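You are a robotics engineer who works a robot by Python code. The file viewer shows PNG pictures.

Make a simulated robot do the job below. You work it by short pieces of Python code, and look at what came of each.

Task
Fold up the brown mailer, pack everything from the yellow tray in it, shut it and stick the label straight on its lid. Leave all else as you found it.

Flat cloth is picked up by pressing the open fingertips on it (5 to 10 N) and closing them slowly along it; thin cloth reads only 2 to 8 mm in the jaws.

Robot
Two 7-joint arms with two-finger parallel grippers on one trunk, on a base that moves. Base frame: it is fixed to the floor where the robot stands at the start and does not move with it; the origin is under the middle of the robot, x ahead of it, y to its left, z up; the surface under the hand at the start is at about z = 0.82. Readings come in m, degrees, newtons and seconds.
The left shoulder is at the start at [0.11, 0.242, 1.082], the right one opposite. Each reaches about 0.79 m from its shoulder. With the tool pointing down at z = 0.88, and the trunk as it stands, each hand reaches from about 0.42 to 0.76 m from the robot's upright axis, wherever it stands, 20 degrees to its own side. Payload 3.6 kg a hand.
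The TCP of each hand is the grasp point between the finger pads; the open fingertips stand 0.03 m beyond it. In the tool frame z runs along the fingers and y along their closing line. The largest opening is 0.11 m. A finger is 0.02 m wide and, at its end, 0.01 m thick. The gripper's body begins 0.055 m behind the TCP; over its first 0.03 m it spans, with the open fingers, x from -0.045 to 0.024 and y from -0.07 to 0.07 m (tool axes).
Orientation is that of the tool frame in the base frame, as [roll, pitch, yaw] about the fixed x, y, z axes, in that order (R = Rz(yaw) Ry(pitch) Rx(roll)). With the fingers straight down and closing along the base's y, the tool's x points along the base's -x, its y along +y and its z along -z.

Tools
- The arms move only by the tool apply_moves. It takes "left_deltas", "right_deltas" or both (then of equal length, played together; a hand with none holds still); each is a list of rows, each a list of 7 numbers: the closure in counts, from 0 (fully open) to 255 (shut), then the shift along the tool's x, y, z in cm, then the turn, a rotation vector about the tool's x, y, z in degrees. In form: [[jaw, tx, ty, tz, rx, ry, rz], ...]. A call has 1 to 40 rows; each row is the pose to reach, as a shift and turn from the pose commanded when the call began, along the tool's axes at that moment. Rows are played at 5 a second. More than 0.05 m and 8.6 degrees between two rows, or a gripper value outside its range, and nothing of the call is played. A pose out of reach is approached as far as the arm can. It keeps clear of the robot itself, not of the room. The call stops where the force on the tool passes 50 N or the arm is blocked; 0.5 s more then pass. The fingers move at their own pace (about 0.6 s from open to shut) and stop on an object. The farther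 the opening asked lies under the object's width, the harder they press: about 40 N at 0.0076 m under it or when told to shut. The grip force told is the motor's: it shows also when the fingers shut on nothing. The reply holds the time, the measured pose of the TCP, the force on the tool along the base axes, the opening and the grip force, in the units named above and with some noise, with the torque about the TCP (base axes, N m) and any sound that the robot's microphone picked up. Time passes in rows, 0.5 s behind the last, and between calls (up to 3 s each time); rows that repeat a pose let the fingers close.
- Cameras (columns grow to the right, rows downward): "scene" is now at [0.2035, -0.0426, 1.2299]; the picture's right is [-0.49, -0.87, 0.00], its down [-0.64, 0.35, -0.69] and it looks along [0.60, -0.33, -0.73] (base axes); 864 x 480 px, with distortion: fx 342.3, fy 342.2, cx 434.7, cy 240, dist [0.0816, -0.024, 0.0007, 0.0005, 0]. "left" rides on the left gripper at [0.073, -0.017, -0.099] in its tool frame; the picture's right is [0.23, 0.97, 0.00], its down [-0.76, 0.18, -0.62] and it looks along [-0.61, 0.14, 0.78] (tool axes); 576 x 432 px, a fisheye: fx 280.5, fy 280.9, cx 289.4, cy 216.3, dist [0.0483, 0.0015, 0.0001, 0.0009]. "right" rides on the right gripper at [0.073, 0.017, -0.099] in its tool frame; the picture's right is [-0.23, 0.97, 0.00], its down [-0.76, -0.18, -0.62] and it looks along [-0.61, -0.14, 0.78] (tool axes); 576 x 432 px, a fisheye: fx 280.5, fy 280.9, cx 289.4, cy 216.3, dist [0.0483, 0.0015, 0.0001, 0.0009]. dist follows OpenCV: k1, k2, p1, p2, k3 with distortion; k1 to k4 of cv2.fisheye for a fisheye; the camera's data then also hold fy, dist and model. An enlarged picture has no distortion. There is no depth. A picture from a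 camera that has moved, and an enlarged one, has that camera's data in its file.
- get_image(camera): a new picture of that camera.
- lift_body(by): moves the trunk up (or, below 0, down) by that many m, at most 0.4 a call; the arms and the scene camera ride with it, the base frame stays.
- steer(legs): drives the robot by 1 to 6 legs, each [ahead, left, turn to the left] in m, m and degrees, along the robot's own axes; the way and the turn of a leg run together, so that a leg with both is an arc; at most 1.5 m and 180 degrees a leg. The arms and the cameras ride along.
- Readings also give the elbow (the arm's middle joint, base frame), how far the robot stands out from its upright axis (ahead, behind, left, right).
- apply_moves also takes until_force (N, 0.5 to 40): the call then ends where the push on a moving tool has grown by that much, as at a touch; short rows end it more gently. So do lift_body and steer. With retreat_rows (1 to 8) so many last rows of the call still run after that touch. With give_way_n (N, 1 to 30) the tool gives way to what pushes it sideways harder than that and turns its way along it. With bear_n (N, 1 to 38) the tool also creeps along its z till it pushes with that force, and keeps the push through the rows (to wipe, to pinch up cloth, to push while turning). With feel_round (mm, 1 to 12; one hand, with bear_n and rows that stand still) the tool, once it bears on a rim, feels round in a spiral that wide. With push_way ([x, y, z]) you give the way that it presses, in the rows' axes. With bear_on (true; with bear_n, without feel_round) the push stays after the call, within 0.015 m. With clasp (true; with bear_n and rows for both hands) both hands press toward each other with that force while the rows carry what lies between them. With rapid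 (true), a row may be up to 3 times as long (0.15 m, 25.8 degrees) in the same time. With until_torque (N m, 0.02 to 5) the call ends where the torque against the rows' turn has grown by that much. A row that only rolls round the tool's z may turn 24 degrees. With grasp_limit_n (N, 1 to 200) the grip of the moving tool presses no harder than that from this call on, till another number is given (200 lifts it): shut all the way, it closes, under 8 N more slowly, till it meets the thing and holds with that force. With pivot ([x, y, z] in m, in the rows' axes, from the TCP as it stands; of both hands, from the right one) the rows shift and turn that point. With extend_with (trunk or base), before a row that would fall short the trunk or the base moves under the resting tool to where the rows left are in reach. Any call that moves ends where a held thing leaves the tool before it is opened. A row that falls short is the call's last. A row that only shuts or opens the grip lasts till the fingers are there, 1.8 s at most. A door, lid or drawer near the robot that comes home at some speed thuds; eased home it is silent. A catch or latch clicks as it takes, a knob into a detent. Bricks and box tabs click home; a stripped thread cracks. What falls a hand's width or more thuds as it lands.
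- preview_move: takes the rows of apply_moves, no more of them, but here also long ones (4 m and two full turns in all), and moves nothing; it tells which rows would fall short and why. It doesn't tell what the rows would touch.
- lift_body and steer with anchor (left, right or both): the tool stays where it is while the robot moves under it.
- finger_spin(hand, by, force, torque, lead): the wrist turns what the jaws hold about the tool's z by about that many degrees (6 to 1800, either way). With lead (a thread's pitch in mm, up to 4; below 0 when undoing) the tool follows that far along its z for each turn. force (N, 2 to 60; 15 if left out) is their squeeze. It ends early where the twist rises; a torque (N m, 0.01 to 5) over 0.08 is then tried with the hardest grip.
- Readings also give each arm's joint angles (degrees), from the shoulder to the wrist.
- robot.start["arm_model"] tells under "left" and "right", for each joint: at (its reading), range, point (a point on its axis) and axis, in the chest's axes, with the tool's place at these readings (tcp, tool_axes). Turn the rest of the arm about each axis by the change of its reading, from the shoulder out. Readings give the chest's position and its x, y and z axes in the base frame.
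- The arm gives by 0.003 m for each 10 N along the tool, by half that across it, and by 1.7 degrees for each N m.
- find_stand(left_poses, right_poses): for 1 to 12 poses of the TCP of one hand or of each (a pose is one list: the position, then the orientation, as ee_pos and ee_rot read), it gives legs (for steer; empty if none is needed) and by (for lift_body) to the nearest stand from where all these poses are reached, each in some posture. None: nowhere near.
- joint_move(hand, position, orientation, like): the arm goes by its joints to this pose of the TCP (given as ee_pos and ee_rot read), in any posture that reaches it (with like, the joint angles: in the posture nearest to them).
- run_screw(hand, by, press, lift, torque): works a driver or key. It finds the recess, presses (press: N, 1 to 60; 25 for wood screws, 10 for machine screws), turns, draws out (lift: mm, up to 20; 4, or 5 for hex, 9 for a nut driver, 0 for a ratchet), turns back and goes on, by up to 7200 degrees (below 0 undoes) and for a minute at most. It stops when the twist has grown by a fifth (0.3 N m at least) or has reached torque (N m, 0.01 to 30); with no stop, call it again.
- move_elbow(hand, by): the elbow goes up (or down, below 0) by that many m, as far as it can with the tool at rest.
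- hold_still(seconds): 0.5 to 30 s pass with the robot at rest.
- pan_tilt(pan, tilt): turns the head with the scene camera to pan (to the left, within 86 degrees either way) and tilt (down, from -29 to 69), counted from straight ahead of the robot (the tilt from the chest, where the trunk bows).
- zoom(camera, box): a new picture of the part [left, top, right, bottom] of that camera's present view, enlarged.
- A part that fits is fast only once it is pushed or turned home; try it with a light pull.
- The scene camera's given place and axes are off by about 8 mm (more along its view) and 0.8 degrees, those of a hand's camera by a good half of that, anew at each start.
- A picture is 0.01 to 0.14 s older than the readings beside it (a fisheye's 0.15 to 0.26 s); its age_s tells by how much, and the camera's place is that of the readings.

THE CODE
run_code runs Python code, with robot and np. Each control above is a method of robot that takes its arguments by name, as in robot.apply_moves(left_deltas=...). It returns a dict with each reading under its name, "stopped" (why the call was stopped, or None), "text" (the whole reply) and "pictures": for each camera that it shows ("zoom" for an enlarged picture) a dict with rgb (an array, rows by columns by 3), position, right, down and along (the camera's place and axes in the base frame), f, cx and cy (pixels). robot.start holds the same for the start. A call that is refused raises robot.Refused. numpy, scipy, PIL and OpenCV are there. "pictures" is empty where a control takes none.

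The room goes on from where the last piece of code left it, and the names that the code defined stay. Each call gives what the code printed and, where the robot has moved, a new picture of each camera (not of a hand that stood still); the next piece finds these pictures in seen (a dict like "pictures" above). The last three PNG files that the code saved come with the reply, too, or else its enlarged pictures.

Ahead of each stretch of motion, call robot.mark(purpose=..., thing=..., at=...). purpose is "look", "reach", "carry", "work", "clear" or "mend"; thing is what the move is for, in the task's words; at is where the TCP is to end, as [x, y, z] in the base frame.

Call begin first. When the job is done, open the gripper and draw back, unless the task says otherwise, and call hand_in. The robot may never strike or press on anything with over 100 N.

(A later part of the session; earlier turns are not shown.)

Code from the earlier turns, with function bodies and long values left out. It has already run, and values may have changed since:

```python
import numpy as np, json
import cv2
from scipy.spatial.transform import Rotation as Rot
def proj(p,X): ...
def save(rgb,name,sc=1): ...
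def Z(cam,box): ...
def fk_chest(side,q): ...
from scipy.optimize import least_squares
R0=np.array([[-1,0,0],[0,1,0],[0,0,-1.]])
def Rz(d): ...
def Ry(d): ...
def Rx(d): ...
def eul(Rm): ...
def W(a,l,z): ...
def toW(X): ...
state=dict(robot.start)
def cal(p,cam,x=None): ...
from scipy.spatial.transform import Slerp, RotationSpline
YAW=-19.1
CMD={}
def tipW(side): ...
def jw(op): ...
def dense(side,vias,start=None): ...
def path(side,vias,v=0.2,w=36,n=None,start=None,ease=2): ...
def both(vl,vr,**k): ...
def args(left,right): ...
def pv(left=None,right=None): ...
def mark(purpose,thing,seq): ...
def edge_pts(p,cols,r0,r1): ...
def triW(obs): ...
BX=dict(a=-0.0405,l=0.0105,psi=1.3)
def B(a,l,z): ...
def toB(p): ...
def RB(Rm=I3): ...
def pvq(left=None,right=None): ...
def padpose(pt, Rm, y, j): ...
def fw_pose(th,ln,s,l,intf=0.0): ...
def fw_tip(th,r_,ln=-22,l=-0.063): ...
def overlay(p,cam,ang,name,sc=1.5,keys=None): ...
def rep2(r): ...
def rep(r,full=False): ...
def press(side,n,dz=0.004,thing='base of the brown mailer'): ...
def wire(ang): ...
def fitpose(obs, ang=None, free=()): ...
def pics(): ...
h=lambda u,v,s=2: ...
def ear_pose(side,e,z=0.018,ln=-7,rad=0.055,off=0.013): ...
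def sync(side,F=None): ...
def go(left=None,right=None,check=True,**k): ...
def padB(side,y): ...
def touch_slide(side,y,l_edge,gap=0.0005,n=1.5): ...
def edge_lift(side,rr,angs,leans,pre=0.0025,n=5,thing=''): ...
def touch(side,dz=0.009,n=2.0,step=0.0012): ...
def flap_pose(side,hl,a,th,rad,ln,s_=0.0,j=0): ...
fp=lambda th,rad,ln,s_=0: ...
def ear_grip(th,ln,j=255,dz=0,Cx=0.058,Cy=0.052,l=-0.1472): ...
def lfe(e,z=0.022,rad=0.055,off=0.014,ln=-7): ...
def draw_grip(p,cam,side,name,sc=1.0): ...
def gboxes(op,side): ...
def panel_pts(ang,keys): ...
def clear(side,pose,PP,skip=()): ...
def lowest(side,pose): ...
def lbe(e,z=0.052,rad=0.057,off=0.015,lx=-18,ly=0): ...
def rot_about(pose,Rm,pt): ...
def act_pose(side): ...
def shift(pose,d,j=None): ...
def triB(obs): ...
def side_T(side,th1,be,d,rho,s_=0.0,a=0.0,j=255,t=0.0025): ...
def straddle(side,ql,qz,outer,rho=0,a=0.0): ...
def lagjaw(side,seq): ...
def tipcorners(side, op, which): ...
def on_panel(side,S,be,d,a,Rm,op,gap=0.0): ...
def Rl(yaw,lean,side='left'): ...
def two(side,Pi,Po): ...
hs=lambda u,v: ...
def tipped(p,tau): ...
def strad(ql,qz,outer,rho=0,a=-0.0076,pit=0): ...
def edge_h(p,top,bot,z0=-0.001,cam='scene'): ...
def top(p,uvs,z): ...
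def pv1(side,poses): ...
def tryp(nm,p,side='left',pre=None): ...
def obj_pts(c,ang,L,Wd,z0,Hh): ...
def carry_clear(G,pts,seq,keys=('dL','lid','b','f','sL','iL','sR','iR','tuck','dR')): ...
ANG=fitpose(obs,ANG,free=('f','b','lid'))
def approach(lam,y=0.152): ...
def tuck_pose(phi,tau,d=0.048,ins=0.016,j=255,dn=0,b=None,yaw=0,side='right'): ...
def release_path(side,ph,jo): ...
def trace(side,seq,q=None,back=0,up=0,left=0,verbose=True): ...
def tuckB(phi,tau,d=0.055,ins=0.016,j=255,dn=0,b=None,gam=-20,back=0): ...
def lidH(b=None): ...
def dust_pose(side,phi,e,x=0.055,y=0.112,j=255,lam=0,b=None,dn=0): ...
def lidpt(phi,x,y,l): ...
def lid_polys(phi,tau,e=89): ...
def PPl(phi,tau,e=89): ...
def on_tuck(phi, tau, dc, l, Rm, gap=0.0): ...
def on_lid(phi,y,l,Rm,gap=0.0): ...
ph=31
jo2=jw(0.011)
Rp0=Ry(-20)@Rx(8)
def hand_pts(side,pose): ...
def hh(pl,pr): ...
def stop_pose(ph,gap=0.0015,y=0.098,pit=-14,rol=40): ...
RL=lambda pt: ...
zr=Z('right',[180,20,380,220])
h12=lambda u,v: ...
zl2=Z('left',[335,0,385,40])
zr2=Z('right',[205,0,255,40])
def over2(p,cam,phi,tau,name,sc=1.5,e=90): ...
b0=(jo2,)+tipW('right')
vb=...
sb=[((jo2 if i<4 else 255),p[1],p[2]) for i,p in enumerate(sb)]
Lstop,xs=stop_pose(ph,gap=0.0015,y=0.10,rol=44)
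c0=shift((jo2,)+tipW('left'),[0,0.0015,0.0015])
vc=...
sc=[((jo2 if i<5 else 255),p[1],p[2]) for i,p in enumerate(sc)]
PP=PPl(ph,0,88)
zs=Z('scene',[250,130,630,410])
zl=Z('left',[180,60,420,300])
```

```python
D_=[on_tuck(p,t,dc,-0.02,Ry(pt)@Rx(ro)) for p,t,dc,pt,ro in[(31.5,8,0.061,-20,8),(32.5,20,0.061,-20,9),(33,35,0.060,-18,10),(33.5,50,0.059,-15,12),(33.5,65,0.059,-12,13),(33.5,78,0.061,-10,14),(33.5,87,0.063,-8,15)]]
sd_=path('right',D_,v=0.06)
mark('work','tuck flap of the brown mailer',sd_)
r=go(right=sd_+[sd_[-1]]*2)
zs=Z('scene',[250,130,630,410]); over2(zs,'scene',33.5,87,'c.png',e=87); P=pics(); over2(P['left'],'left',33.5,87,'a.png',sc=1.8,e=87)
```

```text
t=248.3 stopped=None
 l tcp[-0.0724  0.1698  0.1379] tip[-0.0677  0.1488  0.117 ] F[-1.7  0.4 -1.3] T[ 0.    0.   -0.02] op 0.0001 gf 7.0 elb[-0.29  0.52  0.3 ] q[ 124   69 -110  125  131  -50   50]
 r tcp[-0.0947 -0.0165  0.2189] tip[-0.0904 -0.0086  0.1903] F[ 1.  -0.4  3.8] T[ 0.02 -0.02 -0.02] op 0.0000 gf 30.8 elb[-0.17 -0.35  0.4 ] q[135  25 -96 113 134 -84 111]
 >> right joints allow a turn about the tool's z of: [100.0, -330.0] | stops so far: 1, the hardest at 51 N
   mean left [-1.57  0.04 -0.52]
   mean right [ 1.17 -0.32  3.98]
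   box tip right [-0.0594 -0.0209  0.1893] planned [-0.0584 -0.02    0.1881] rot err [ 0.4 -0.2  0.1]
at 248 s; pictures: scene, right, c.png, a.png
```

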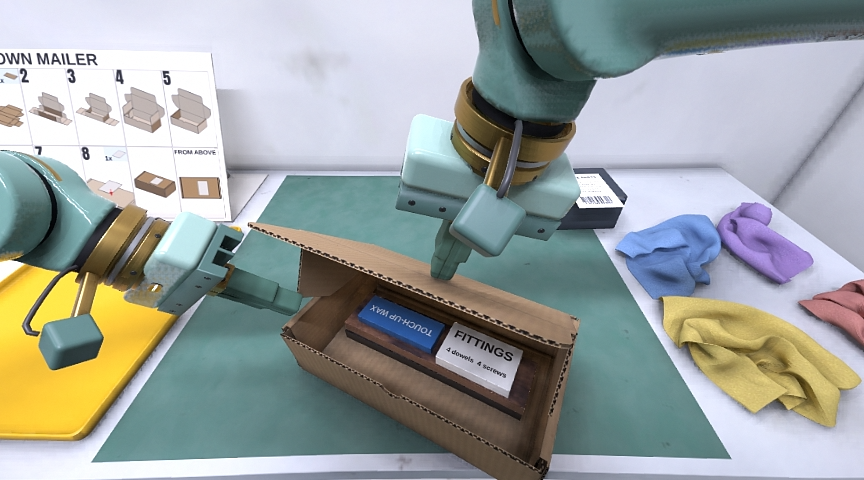

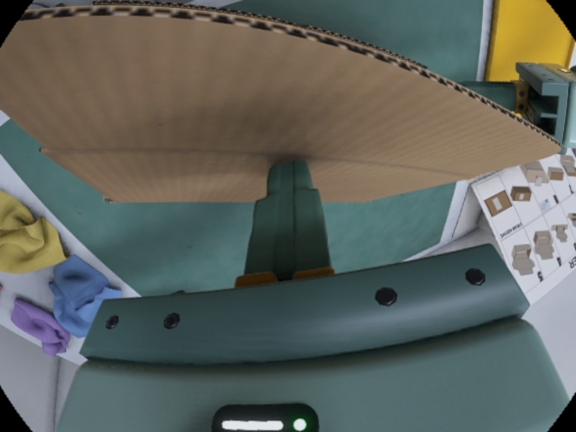

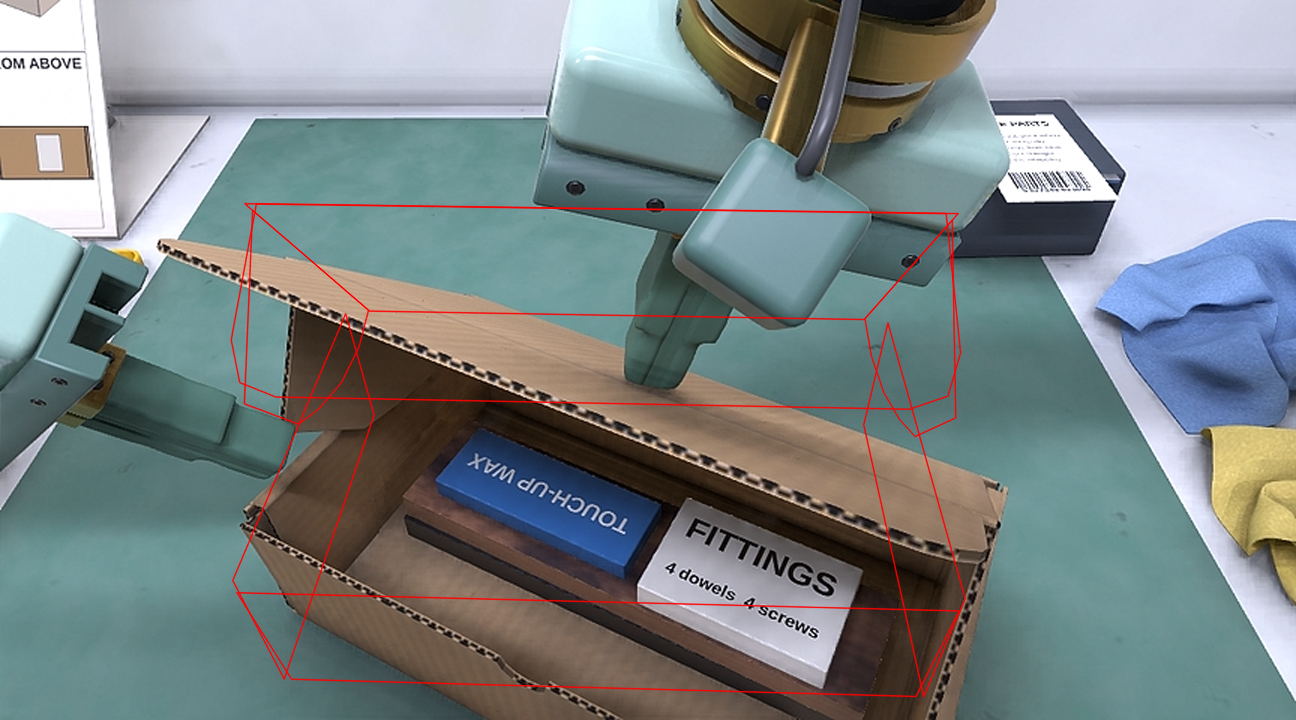

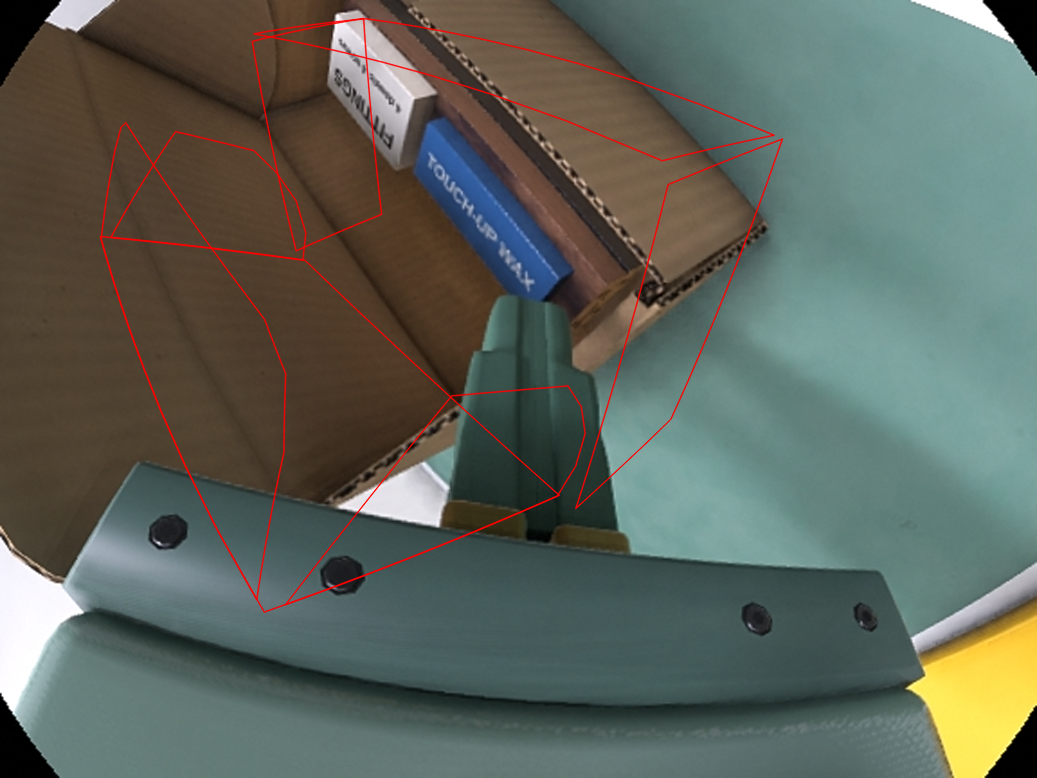

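```python
P=pics(); za=Z('scene',[230,200,430,400]); zb=Z('scene',[420,280,620,480]); zl=Z('left',[300,80,450,230])
save(za['rgb'],'a.png',1.5); save(zb['rgb'],'b.png',1.5); save(zl['rgb'],'c.png',1.5)
```

```text
at 248 s; pictures: a.png, b.png, c.png
```

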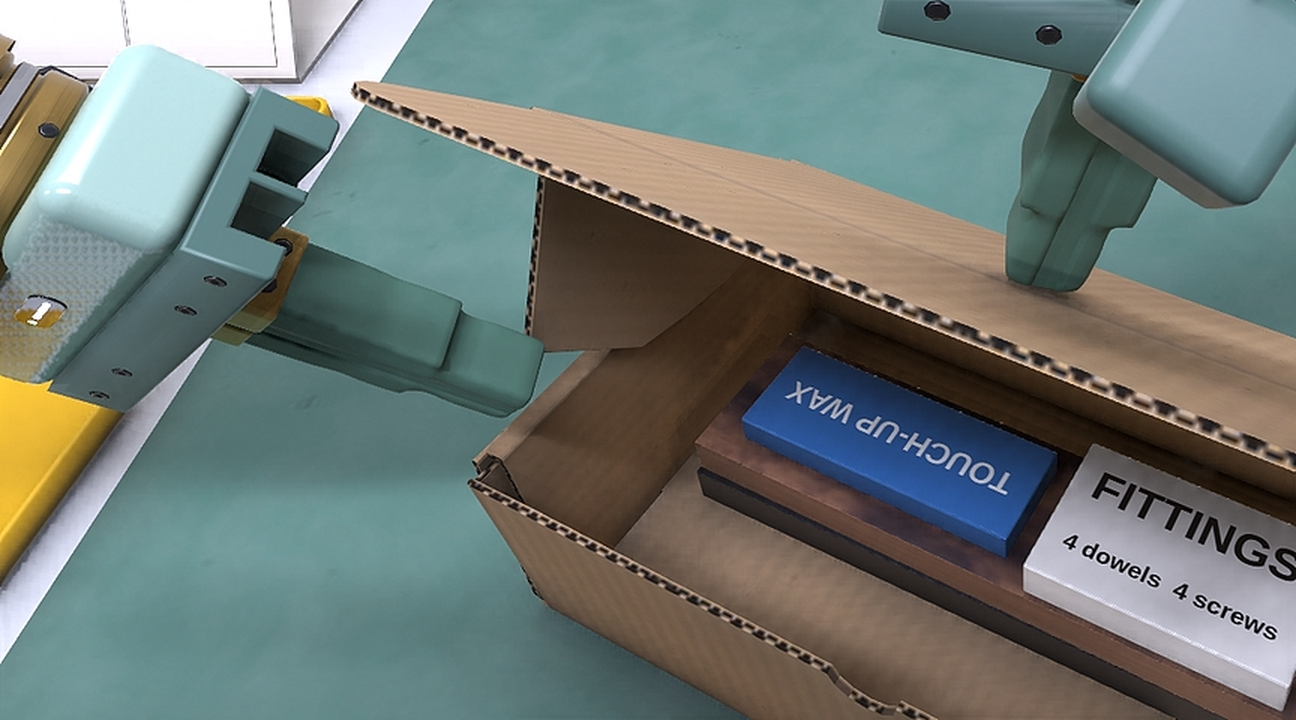

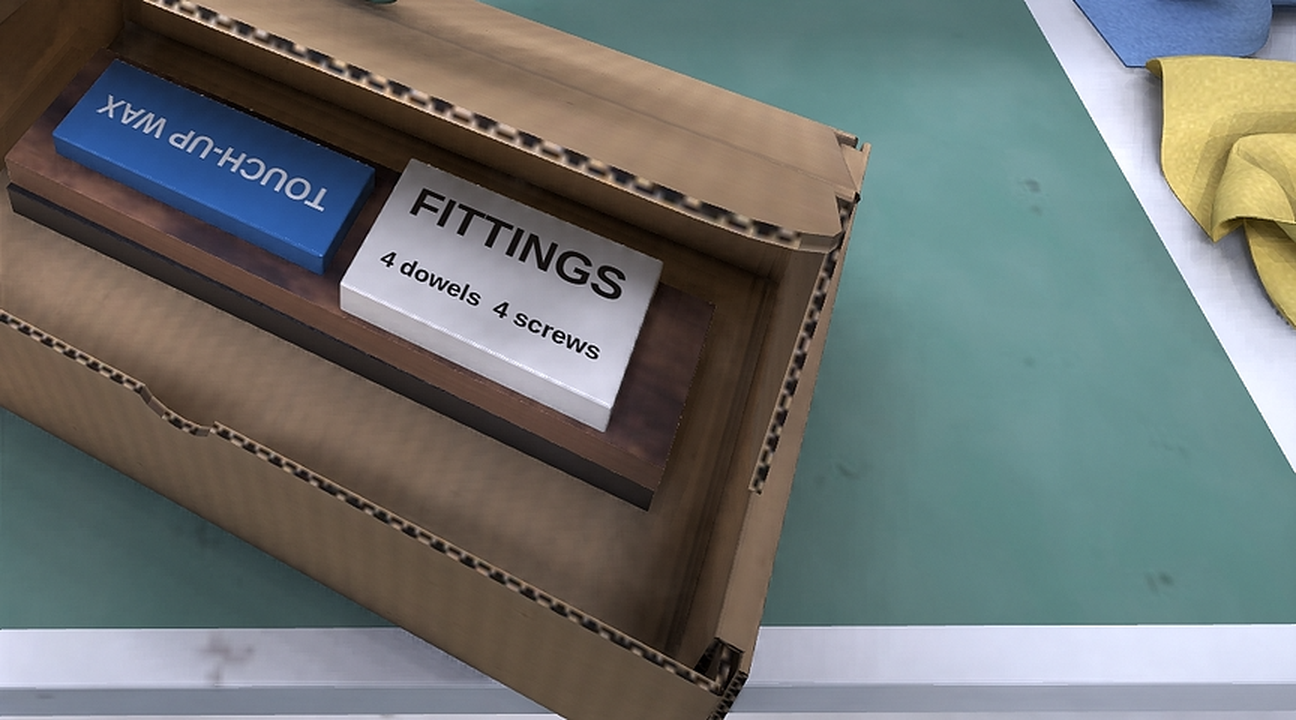

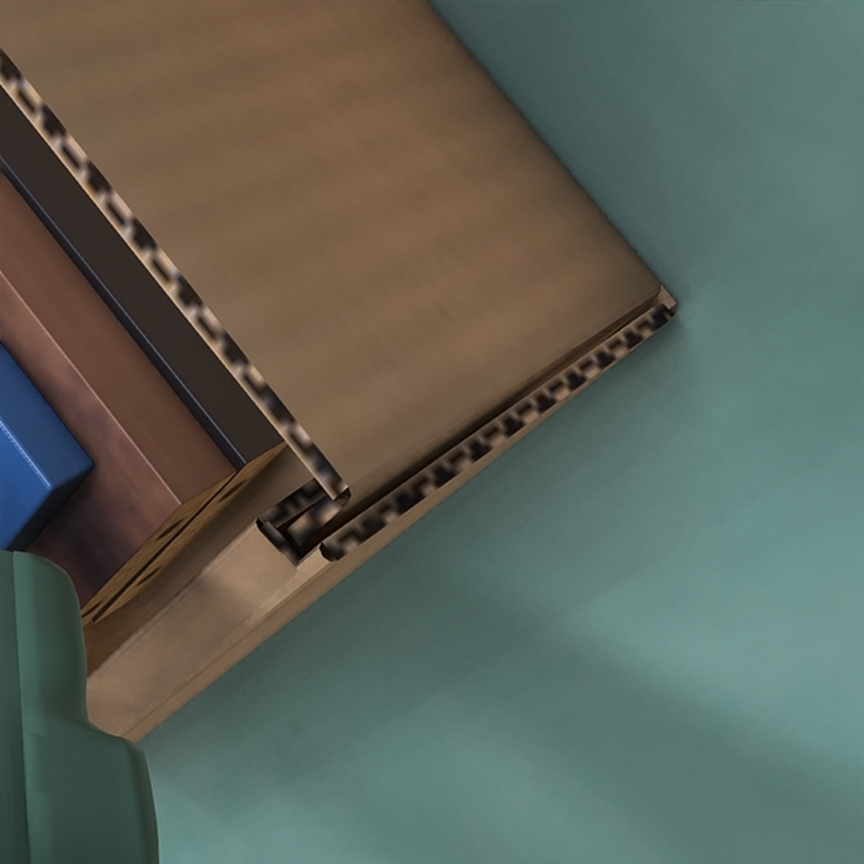

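```python
LH=np.array([0.0865,0,0.0815])
def lidH(b=None): return LH
def fit2(obs,phi,tau,free_tau=True,e=87):
    x0=np.array([BX['a'],BX['l'],BX['psi'],phi,tau,LH[0],ANG['f']])
    def f(x):
        LH[0]=x[5]; Pw=dict(wire(dict(ANG,f=x[6],b=90-np.degrees((x[5]-0.083)/0.084))),**lid_polys(x[3],x[4],e)); res=[]
        for p,c,uv,k,i in obs:
            pt=Pw[k][i].copy()
            if k in('f','b','sL','sR') and pt[2]>0.05: pt[2]-=0.002
            X=W(*(np.array([x[0],x[1],0.001])+Rz(x[2])@pt)); q=cal(p,c)
            res+=list((proj(q,X)[0]-uv)/p['f']*np.linalg.norm(X-q['position'])*1000)
        return np.r_[res,(x[3]-x0[3])*0.002,(x[4]-x0[4])*0.002,(x[5]-0.0855)*700,(x[6]-86.5)*0.7]
    r=least_squares(f,x0,x_scale=[0.001,0.001,1,1,1,0.001,1],loss='soft_l1'); e_=f(r.x)
    print('fit',np.round(r.x,4),'res',np.round(e_[:2*len(obs)],1))
    BX.update(a=r.x[0],l=r.x[1],psi=r.x[2]); ANG.update(f=r.x[6]); return r.x[3],r.x[4]
BX0=dict(BX); BX.update(a=-0.07,l=0.0,psi=-24)
Rp=P['right']
obs=[(za,'scene',hs(471,484),'f',2),(za,'scene',hs(474,463),'sL',3),(za,'scene',hs(533,108),'lid',2),(za,'scene',hs(795,160),'b',2),(za,'scene',hs(640,347),'dL',4),
(zb,'scene',hs(720,688),'f',3),(zb,'scene',hs(746,678),'sR',3),(zb,'scene',hs(869,146),'sR',2),(zb,'scene',hs(858,197),'lid',3),(zb,'scene',hs(754,490),'dR',5),(zb,'scene',hs(795,241),'tuck',3),(za,'scene',hs(395,106),'tuck',4),
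(zl,'left',hs(343,494),'f',2),(zl,'left',hs(674,308),'sL',0),(zl,'left',hs(329,553),'sL',3),(Rp,'right',[41,150],'lid',3),(Rp,'right',[106,200],'b',3)]
phi,tau=fit2(obs,45,15)
print('corners W',[np.round(B(a_,l_,0)[:2],3) for a_,l_ in[(-0.084,0.15),(-0.084,-0.15),(0.084,-0.15),(0.084,0.15)]],'CoM',B(0.012,0,0))
print('R',toB(act_pose('right')[1]),'L',toB(act_pose('left')[1]))
over2(P['scene'],'scene',phi,tau,'a.png',e=87); over2(P['right'],'right',phi,tau,'b.png',sc=1.8,e=87)
```

```text
fit [ -0.068   -0.0017 -27.3523  46.6125   2.491    0.0841  86.385 ] res [  0.7  -1.6   1.   -0.5   0.8   0.9  -0.7   1.    0.2  -2.8   1.2   1.6  -0.   -0.1   1.1   0.7  -0.5   0.2   3.4   0.3 -14.7  -3.   -5.    0.3   1.1   0.3
   1.   -0.    1.2  -0.2  -0.4   0.3   1.    2.3]
corners W [array([-0.074,  0.17 ]), array([-0.212, -0.096]), array([-0.062, -0.174]), array([0.076, 0.093])] CoM [-0.0573 -0.0072  0.001 ]
R [-0.0167 -0.0164  0.1893] L [-0.0689  0.1339  0.116 ]
at 248 s; pictures: a.png, b.png
```

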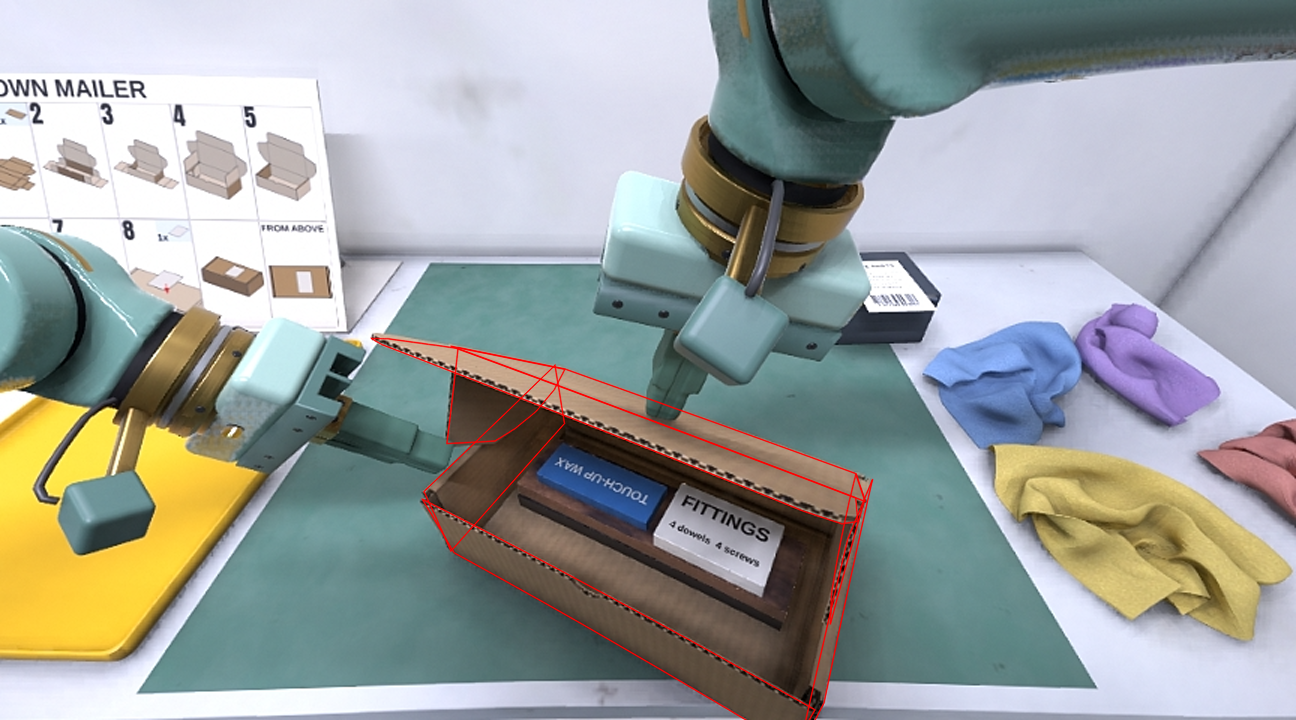

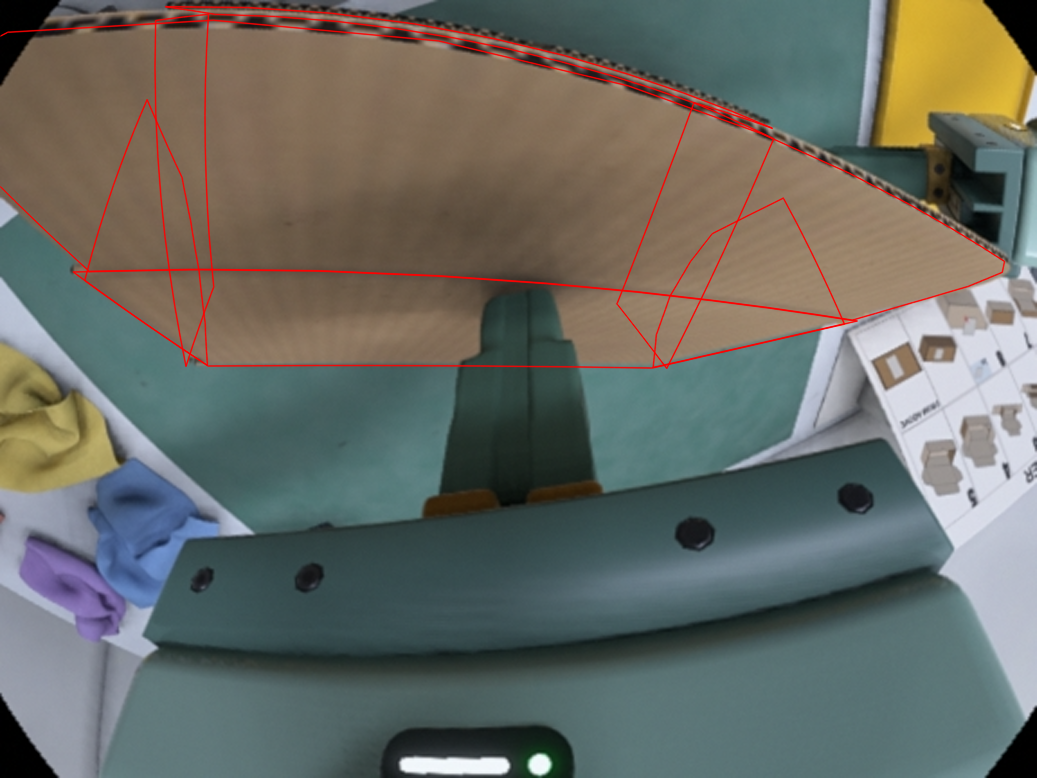

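```python
def tuckA(phi,tau,d=0.051,ins=0.016,j=255,dn=0,gam=-8,back=0):
    C=lidH()+Ry(-phi)@np.array([0,0,0.159]); Rt_=Ry(-(phi+tau)); u=Rt_[:,2]; g=np.radians(gam)
    zc_=np.array([0,1.,0])*np.cos(g)+u*np.sin(g); lc=Rt_[:,0]; Rm=np.stack([np.cross(lc,zc_),lc,zc_],1)
    pt=C+d*u+np.array([0,0.133-ins,0])+dn*lc+back*zc_
    return (j,B(*pt),RB(Rm))
T0=tuckA(phi,tau,back=0.05,j=jw(0.03)); print(np.round(Rz(-BX['psi'])@T0[2],2), T0[1])
tk=[T0]+[tuckA(p,t) for p,t in[(phi,tau),(phi,25),(phi+1,50),(51,75),(57,97),(62,99),(67,98)]]+[tuckA(67,98,back=0.05)]
for q0 in([110,60,-90,90,45,100,100],[110,60,-90,90,45,100,-100],[110,60,-90,90,-130,-100,-60]):
    print(q0); _=trace('left',tk,q=q0)
print(state['left_joint angles'])
```

```text
[[-0.75  0.65  0.11]
 [ 0.14 -0.    0.99]
 [ 0.65  0.76 -0.09]] [-0.049   0.1759  0.2206]
[110, 60, -90, 90, 45, 100, 100]
[ 98  49 -90  74 -41 122  -7] 0.0 0.0 elb [-0.2   0.46  0.23] wr [0.07 0.36 0.2 ]
[ 98  50 -90  86 -33 107   1] 0.0 0.0 elb [-0.21  0.46  0.23] wr [0.04 0.32 0.21]
[ 94  51 -86  86 -39 108 -21] 0.0 0.0 elb [-0.21  0.46  0.22] wr [0.04 0.32 0.2 ]
[ 90  51 -82  87 -45 109 -46] 0.0 0.0 elb [-0.21  0.46  0.21] wr [0.04 0.32 0.19]
[ 86  51 -78  86 -51 107 -73] 0.0 0.0 elb [-0.22  0.46  0.19] wr [0.04 0.32 0.17]
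[  81   50  -74   86  -54  104 -100] 0.0 0.0 elb [-0.22  0.46  0.18] wr [0.03 0.32 0.15]
[  79   50  -73   86  -55  103 -107] 0.0 0.0 elb [-0.22  0.46  0.17] wr [0.03 0.32 0.14]
[  77   50  -73   86  -56  102 -112] 0.0 0.0 elb [-0.23  0.46  0.17] wr [0.03 0.33 0.12]
[  80   50  -75   76  -60  115 -121] 0.0 0.0 elb [-0.22  0.46  0.18] wr [0.05 0.37 0.13]
[110, 60, -90, 90, 45, 100, -100]
[ 123   41 -137   74  -22  130  -33] 0.0 0.0 elb [-0.18  0.43  0.32] wr [0.07 0.36 0.2 ]
[ 128   40 -140   86  -11  116  -28] 0.0 0.0 elb [-0.19  0.43  0.34] wr [0.04 0.32 0.21]
[ 124   43 -134   86  -17  113  -47] 0.0 0.0 elb [-0.19  0.44  0.32] wr [0.04 0.32 0.2 ]
[ 119   46 -127   87  -23  109  -68] 0.0 0.0 elb [-0.19  0.45  0.3 ] wr [0.04 0.32 0.19]
[ 114   47 -121   86  -28  104  -92] 0.0 0.0 elb [-0.2   0.45  0.28] wr [0.04 0.32 0.17]
[ 107   48 -115   86  -31   99 -116] 0.0 0.0 elb [-0.2   0.46  0.26] wr [0.03 0.32 0.15]
[ 105   49 -114   86  -32   97 -123] 0.0 0.0 elb [-0.2   0.46  0.25] wr [0.03 0.32 0.14]
[ 103   49 -113   86  -33   96 -127] 0.0 0.0 elb [-0.2   0.46  0.24] wr [0.03 0.33 0.12]
[ 103   49 -114   76  -38  110 -134] 0.0 0.0 elb [-0.2   0.46  0.24] wr [0.05 0.37 0.13]
[110, 60, -90, 90, -130, -100, -60]
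[  95   49  -86   74 -139 -122 -101] 0.0 0.0 elb [-0.2   0.46  0.23] wr [0.07 0.36 0.2 ]
[  95   50  -86   86 -147 -107 -109] 0.0 0.0 elb [-0.21  0.46  0.23] wr [0.04 0.32 0.21]
[  91   51  -81   86 -151 -109 -129] 0.0 0.0 elb [-0.21  0.46  0.21] wr [0.04 0.32 0.2 ]
[  85   50  -75   87 -158 -110 -152] 0.0 0.0 elb [-0.21  0.46  0.19] wr [0.04 0.32 0.19]
[  76   46  -62   83 -164 -117 -172] 1.8 3.6 elb [-0.21  0.45  0.16] wr [0.05 0.32 0.17]
[  52   19  -10   81 -164 -164 -142] 2.4 5.2 elb [-0.22  0.34  0.04] wr [0.05 0.32 0.14]
[  51   20  -11   80 -164 -164 -152] 3.0 6.6 elb [-0.23  0.34  0.04] wr [0.05 0.32 0.13]
[  50   21  -12   79 -164 -164 -159] 3.5 7.6 elb [-0.23  0.34  0.04] wr [0.05 0.32 0.11]
[  53   26  -12   74 -164 -164 -162] 0.7 1.7 elb [-0.23  0.37  0.06] wr [0.05 0.37 0.13]
[123.6, 68.6, -110.2, 124.9, 130.9, -50.1, 49.7]
at 248 s; pictures: none, as the robot has not moved
```

```python
sync('left',state['left_mean force']); L0=(255,)+tipW('left')
print('rot',np.degrees(Rot.from_matrix(T0[2]@L0[2].T).magnitude()))
Rm_=Slerp([0,1],Rot.from_matrix([L0[2],T0[2]]))
zL=L0[2][:,2]
v1=(255,L0[1]+0.035*zL+RB()@[-0.004,0.006,0],Rm_(0.08).as_matrix())
v2=(jw(0.03),B(-0.075,0.19,0.185),Rm_(0.55).as_matrix())
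sa=path('left',[v1,v2,T0],v=0.14,w=40)
PP=PPl(phi,tau,87); print(len(sa),[clear('left',p,PP)[0] for p in sa])
_=trace('left',sa[1::2]+tk[1:])
print(pvq(left=sa+tk[1:])[:600])
```

```text
rot 144.05374302659806
21 [(8.4, 'f+t', 'dL'), (25.8, 'f-t', 'dL'), (41.3, 'f-t', 'dL'), (47.8, 'f-t', 'dL'), (52.8, 'f-t', 'dL'), (56.6, 'f-t', 'tuck'), (55.7, 'f-t', 'tuck'), (55.6, 'f-t', 'tuck'), (56.1, 'f-t', 'tuck'), (56.9, 'f-t', 'tuck'), (57.8, 'f-t', 'tuck'), (58.6, 'f-t', 'tuck'), (58.5, 'f-t', 'tuck'), (57.4, 'f-t', 'tuck'), (55.6, 'f-t', 'tuck'), (53.3, 'f-t', 'tuck'), (48.9, 'f+t', 'tuck'), (44.0, 'f+t', 'tuck'), (39.5, 'f+t', 'tuck'), (36.4, 'f+t', 'tuck'), (35.5, 'f+t', 'tuck')]
[ 123   75 -108  125  136  -52   39] 0.0 0.0 elb [-0.32  0.53  0.29] wr [-0.11  0.33  0.28]
[ 119   81 -104  124  146  -51   13] 0.0 0.0 elb [-0.35  0.54  0.27] wr [-0.12  0.37  0.27]
[ 114   82 -102  120  160  -50  -15] 0.0 0.0 elb [-0.35  0.55  0.27] wr [-0.11  0.39  0.25]
[ 61  78 -46 114 164 -59 -27] 0.0 0.1 elb [-0.35  0.54  0.21] wr [-0.09  0.41  0.23]
[ 44  65 -23 107 164 -74 -32] 0.0 0.0 elb [-0.33  0.52  0.15] wr [-0.07  0.42  0.21]
[ 41  49 -10 101 164 -92 -32] 0.0 0.0 elb [-0.31  0.47  0.09] wr [-0.04  0.42  0.2 ]
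[  44   26    8   96  164 -121  -19] 0.9 2.0 elb [-0.26  0.38  0.03] wr [-0.02  0.42  0.19]
[  46   24    8   95  164 -122  -30] 4.0 8.9 elb [-0.25  0.37  0.03] wr [-0.01  0.41  0.19]
[  48   22    7   94  164 -123  -41] 6.9 15.6 elb [-0.24  0.36  0.04] wr [-0.    0.39  0.2 ]
[  50   21    4   93  164 -123  -52] 9.2 21.0 elb [-0.23  0.35  0.04] wr [0.   0.38 0.21]
[  49   19    0   98  164 -120  -54] 7.3 15.7 elb [-0.23  0.34  0.03] wr [-0.    0.33  0.21]
[  48   23   -3  100  164 -119  -80] 8.2 17.3 elb [-0.24  0.36  0.04] wr [-0.01  0.34  0.21]
[  47   28   -8  100  164 -119 -111] 8.0 16.9 elb [-0.25  0.38  0.04] wr [-0.01  0.34  0.2 ]
[  48   31  -12   98  164 -120 -145] 6.4 13.9 elb [-0.25  0.39  0.05] wr [-0.    0.33  0.18]
[  47   28  -13   94  164 -126 -172] 4.2 9.4 elb [-0.25  0.38  0.04] wr [0.01 0.33 0.16]
[  45   23   -7   94  164 -134 -172] 4.0 9.1 elb [-0.26  0.36  0.03] wr [0.   0.33 0.15]
[  42   21   -4   94  164 -139 -172] 4.2 9.5 elb [-0.26  0.35  0.02] wr [-0.    0.33  0.14]
[  45   24    0   90  164 -141 -172] 6.5 15.5 elb [-0.26  0.37  0.03] wr [0.01 0.38 0.15]
left hand would fall short: row 14, 15, 16, 17, 18, 19, 20, 21, 22, 23, 24, 25, 26, 27, 28, 29 (row 14: joint 5 at its end (1 is at the shoulder); short by 0.002 m and 4.0 degrees; another posture of the arm reaches the last pose; with extend_with the robot looks for a place from which the rows are in reach)
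at 248 s; pictures: scene
```

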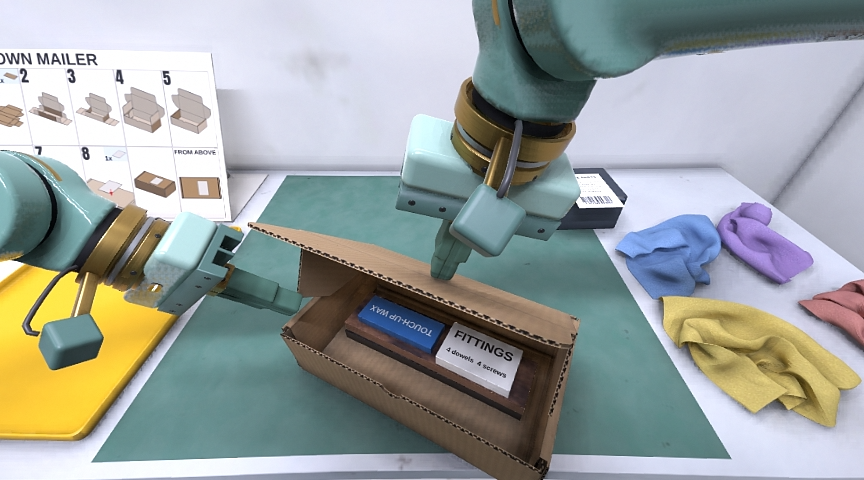

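```python
def fkW(side,q):
    C=np.array(state['chest axes']).T; c0=np.array(state['chest position'])
    p,Rm,pts,_=fk_chest(side,q); Rb=C@Rm; t=C@p+c0
    return toW(t+Rb[:,2]*0.03),Rz(-YAW)@Rb@R0.T,np.array([toW(C@x+c0) for x in pts])
v1=(255,L0[1]+0.055*zL+RB()@[-0.008,0.012,0.005],L0[2])
qs=trace('left',[v1],verbose=False)[0][0]; print(np.round(qs))
T0=tuckA(phi,tau,back=0.055,j=jw(0.03))
qe=trace('left',[T0],q=[110,46,-110,76,-32,125,-20],verbose=False)[0][0]; print(np.round(qe))
Ra=act_pose('right'); RP={'R':hand_pts('right',(255,Ra[1],Ra[2]))}
line0=v1[1]+0.03*v1[2][:,2]; line1=T0[1]+0.03*T0[2][:,2]
for t in np.linspace(0,1,17):
    tip,Rw,pts=fkW('left',qs+(qe-qs)*t); p=(255,tip,Rw); tcp=tip+0.03*Rw[:,2]
    s_=np.clip((tcp-line0)@(line1-line0)/np.sum((line1-line0)**2),0,1)
    print(round(t,2),np.round(tip,3),'wr',np.round(pts[5],2),'dev',round(np.linalg.norm(tcp-line0-s_*(line1-line0)),3),clear('left',p,PP)[0],clear('left',p,RP)[0][0],round(lowest('left',p)[0][2],3))
```

```text
[ 129.   77. -107.  123.  144.  -65.   48.]
[ 110.   47. -111.   72.  -32.  125.  -18.]
0.0 [-0.078  0.202  0.16 ] wr [-0.11  0.36  0.31] dev 0.0 (62.6, 'f-t', 'dL') 192.7 0.15
0.06 [-0.021  0.207  0.168] wr [-0.1   0.36  0.31] dev 0.029 (61.0, 'f-t', 'dL') 196.9 0.156
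0.12 [0.03  0.215 0.183] wr [-0.08  0.36  0.3 ] dev 0.056 (79.4, 'body', 'tuck') 202.6 0.17
0.19 [0.074 0.223 0.204] wr [-0.07  0.36  0.3 ] dev 0.092 (95.9, 'body', 'tuck') 212.1 0.182
0.25 [0.108 0.229 0.23 ] wr [-0.06  0.36  0.29] dev 0.124 (114.7, 'body', 'tuck') 222.7 0.179
0.31 [0.131 0.231 0.258] wr [-0.04  0.36  0.29] dev 0.15 (128.8, 'cam', 'lid') 231.6 0.18
0.38 [0.143 0.228 0.285] wr [-0.03  0.36  0.28] dev 0.168 (137.3, 'body', 'tuck') 237.3 0.184
0.44 [0.144 0.219 0.308] wr [-0.02  0.37  0.27] dev 0.177 (141.6, 'body', 'tuck') 238.1 0.185
0.5 [0.135 0.207 0.324] wr [-0.01  0.37  0.27] dev 0.178 (142.2, 'body', 'tuck') 231.9 0.183
0.56 [0.119 0.192 0.332] wr [0.01 0.37 0.26] dev 0.17 (135.6, 'body', 'lid') 222.8 0.181
0.62 [0.097 0.178 0.331] wr [0.02 0.37 0.25] dev 0.155 (124.8, 'body', 'tuck') 215.2 0.179
0.69 [0.071 0.166 0.321] wr [0.03 0.37 0.24] dev 0.134 (109.1, 'body', 'tuck') 196.1 0.174
0.75 [0.044 0.158 0.305] wr [0.04 0.37 0.23] dev 0.108 (98.5, 'body', 'tuck') 171.1 0.166
0.81 [0.017 0.156 0.284] wr [0.05 0.37 0.23] dev 0.08 (90.4, 'f-', 'tuck') 155.2 0.158
0.88 [-0.008  0.16   0.261] wr [0.06 0.37 0.22] dev 0.051 (59.9, 'f-t', 'tuck') 152.3 0.145
0.94 [-0.029  0.168  0.239] wr [0.07 0.36 0.21] dev 0.024 (38.5, 'f-t', 'tuck') 157.2 0.131
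1.0 [-0.046  0.18   0.22 ] wr [0.07 0.36 0.2 ] dev 0.0 (37.1, 'f+t', 'tuck') 167.8 0.116
at 248 s; pictures: none, as the robot has not moved
```

```python
sw=path('left',[v1],n=4,ease=1.0); sw=[((255 if i<2 else jw(0.03)),p[1],p[2]) for i,p in enumerate(sw)]
mark('mend','tuck flap of the brown mailer',[T0])
r=go(left=sw)
def jmove(side,pose,like):
    j,tip,Rw=pose; Rb=Rz(YAW)@Rw@R0; t=W(*tip)-Rb[:,2]*0.03
    r=rep(robot.joint_move(hand=side,position=[float(x) for x in t],orientation=[float(x) for x in eul(Rb)],like=[float(x) for x in like]))
    if r['stopped']: sync(side)
    else: CMD[side]=[CMD[side][0],t,Rb]
    print('   box tip',toB(act_pose(side)[1]),'planned',toB(tip)); return r
r=jmove('left',T0,qe)
P=pics(); over2(P['scene'],'scene',phi,tau,'a.png',e=87); over2(P['left'],'left',phi,tau,'b.png',sc=1.8,e=87)
```

```text
t=250.3 stopped=None
 l tcp[-0.082   0.2218  0.1797] tip[-0.0774  0.2008  0.1588] F[-0.1  0.1  0.3] T[-0.02 -0.01 -0.03] op 0.0299 gf 0.0 elb[-0.33  0.54  0.29] q[ 128   77 -106  123  143  -65   48]
 r tcp[-0.0956 -0.0161  0.2179] tip[-0.0912 -0.0084  0.1893] F[ 0.6 -0.8  0.9] T[ 0.   -0.04  0.  ] op 0.0000 gf 30.7 elb[-0.17 -0.35  0.41] q[135  25 -96 113 134 -84 111]
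 >> left joints allow a turn about the tool's z of: [220.0, -140.0] | stops so far: 1, the hardest at 51 N
   box tip left [-0.1014  0.1756  0.1578] planned [-0.1019  0.1762  0.1594] rot err [ 0.   0.1 -0. ]
t=254.6 stopped=None
 l tcp[-0.0294  0.2049  0.2165] tip[-0.0458  0.1799  0.2192] F[ 0.6  0.3 -0.2] T[ 0.03 -0.01 -0.02] op 0.0299 gf 0.1 elb[-0.19  0.45  0.26] q[ 109   48 -108   73  -34  124  -15]
 r tcp[-0.0954 -0.0161  0.2179] tip[-0.091  -0.0083  0.1893] F[ 1.1 -0.6  2. ] T[-0.01 -0.04  0.  ] op 0.0000 gf 30.5 elb[-0.17 -0.35  0.41] q[135  25 -96 113 135 -84 112]
 >> stops so far: 1, the hardest at 51 N
   box tip [-0.0638  0.1715  0.2182] planned [-0.0642  0.1715  0.2191]
at 255 s; pictures: scene, left, a.png, b.png
```

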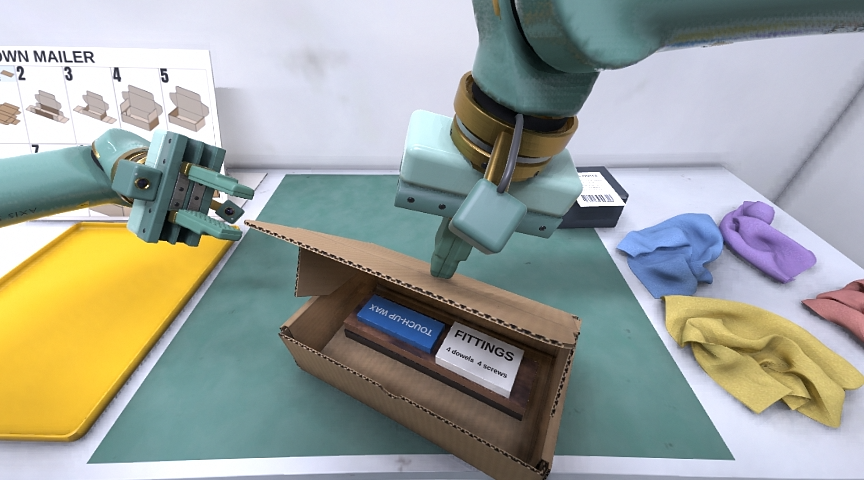

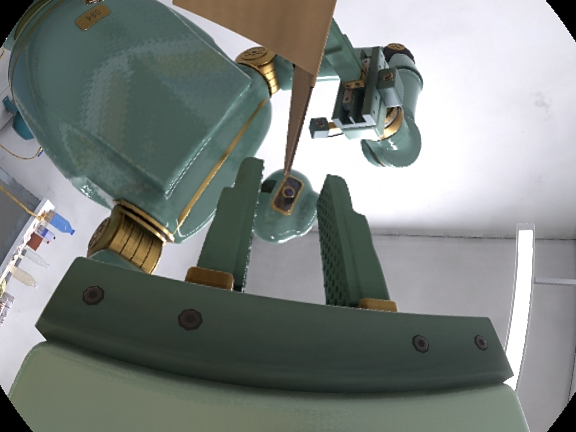

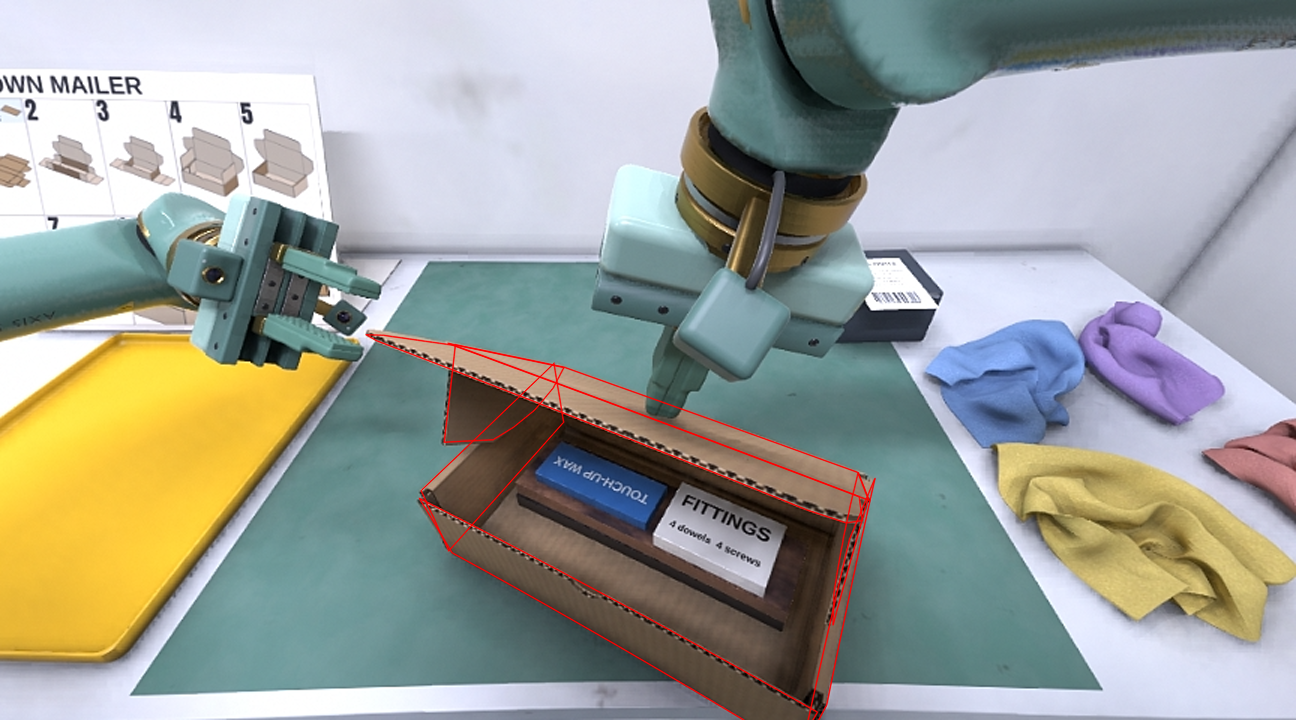

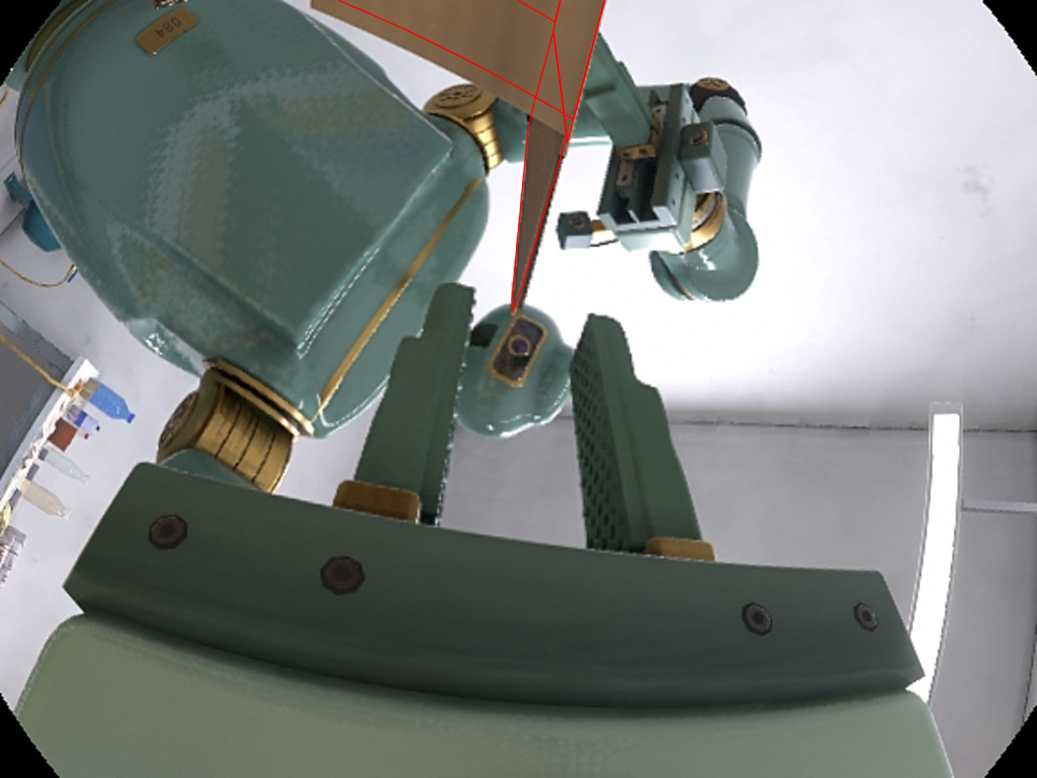

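```python
zl=Z('left',[160,0,360,200]); za=Z('scene',[225,200,385,360]); zb=Z('scene',[500,290,620,480])
save(zl['rgb'],'a.png',1.5); save(za['rgb'],'b.png',1.5); save(zb['rgb'],'c.png',1.5)
```

```text
at 255 s; pictures: a.png, b.png, c.png
```

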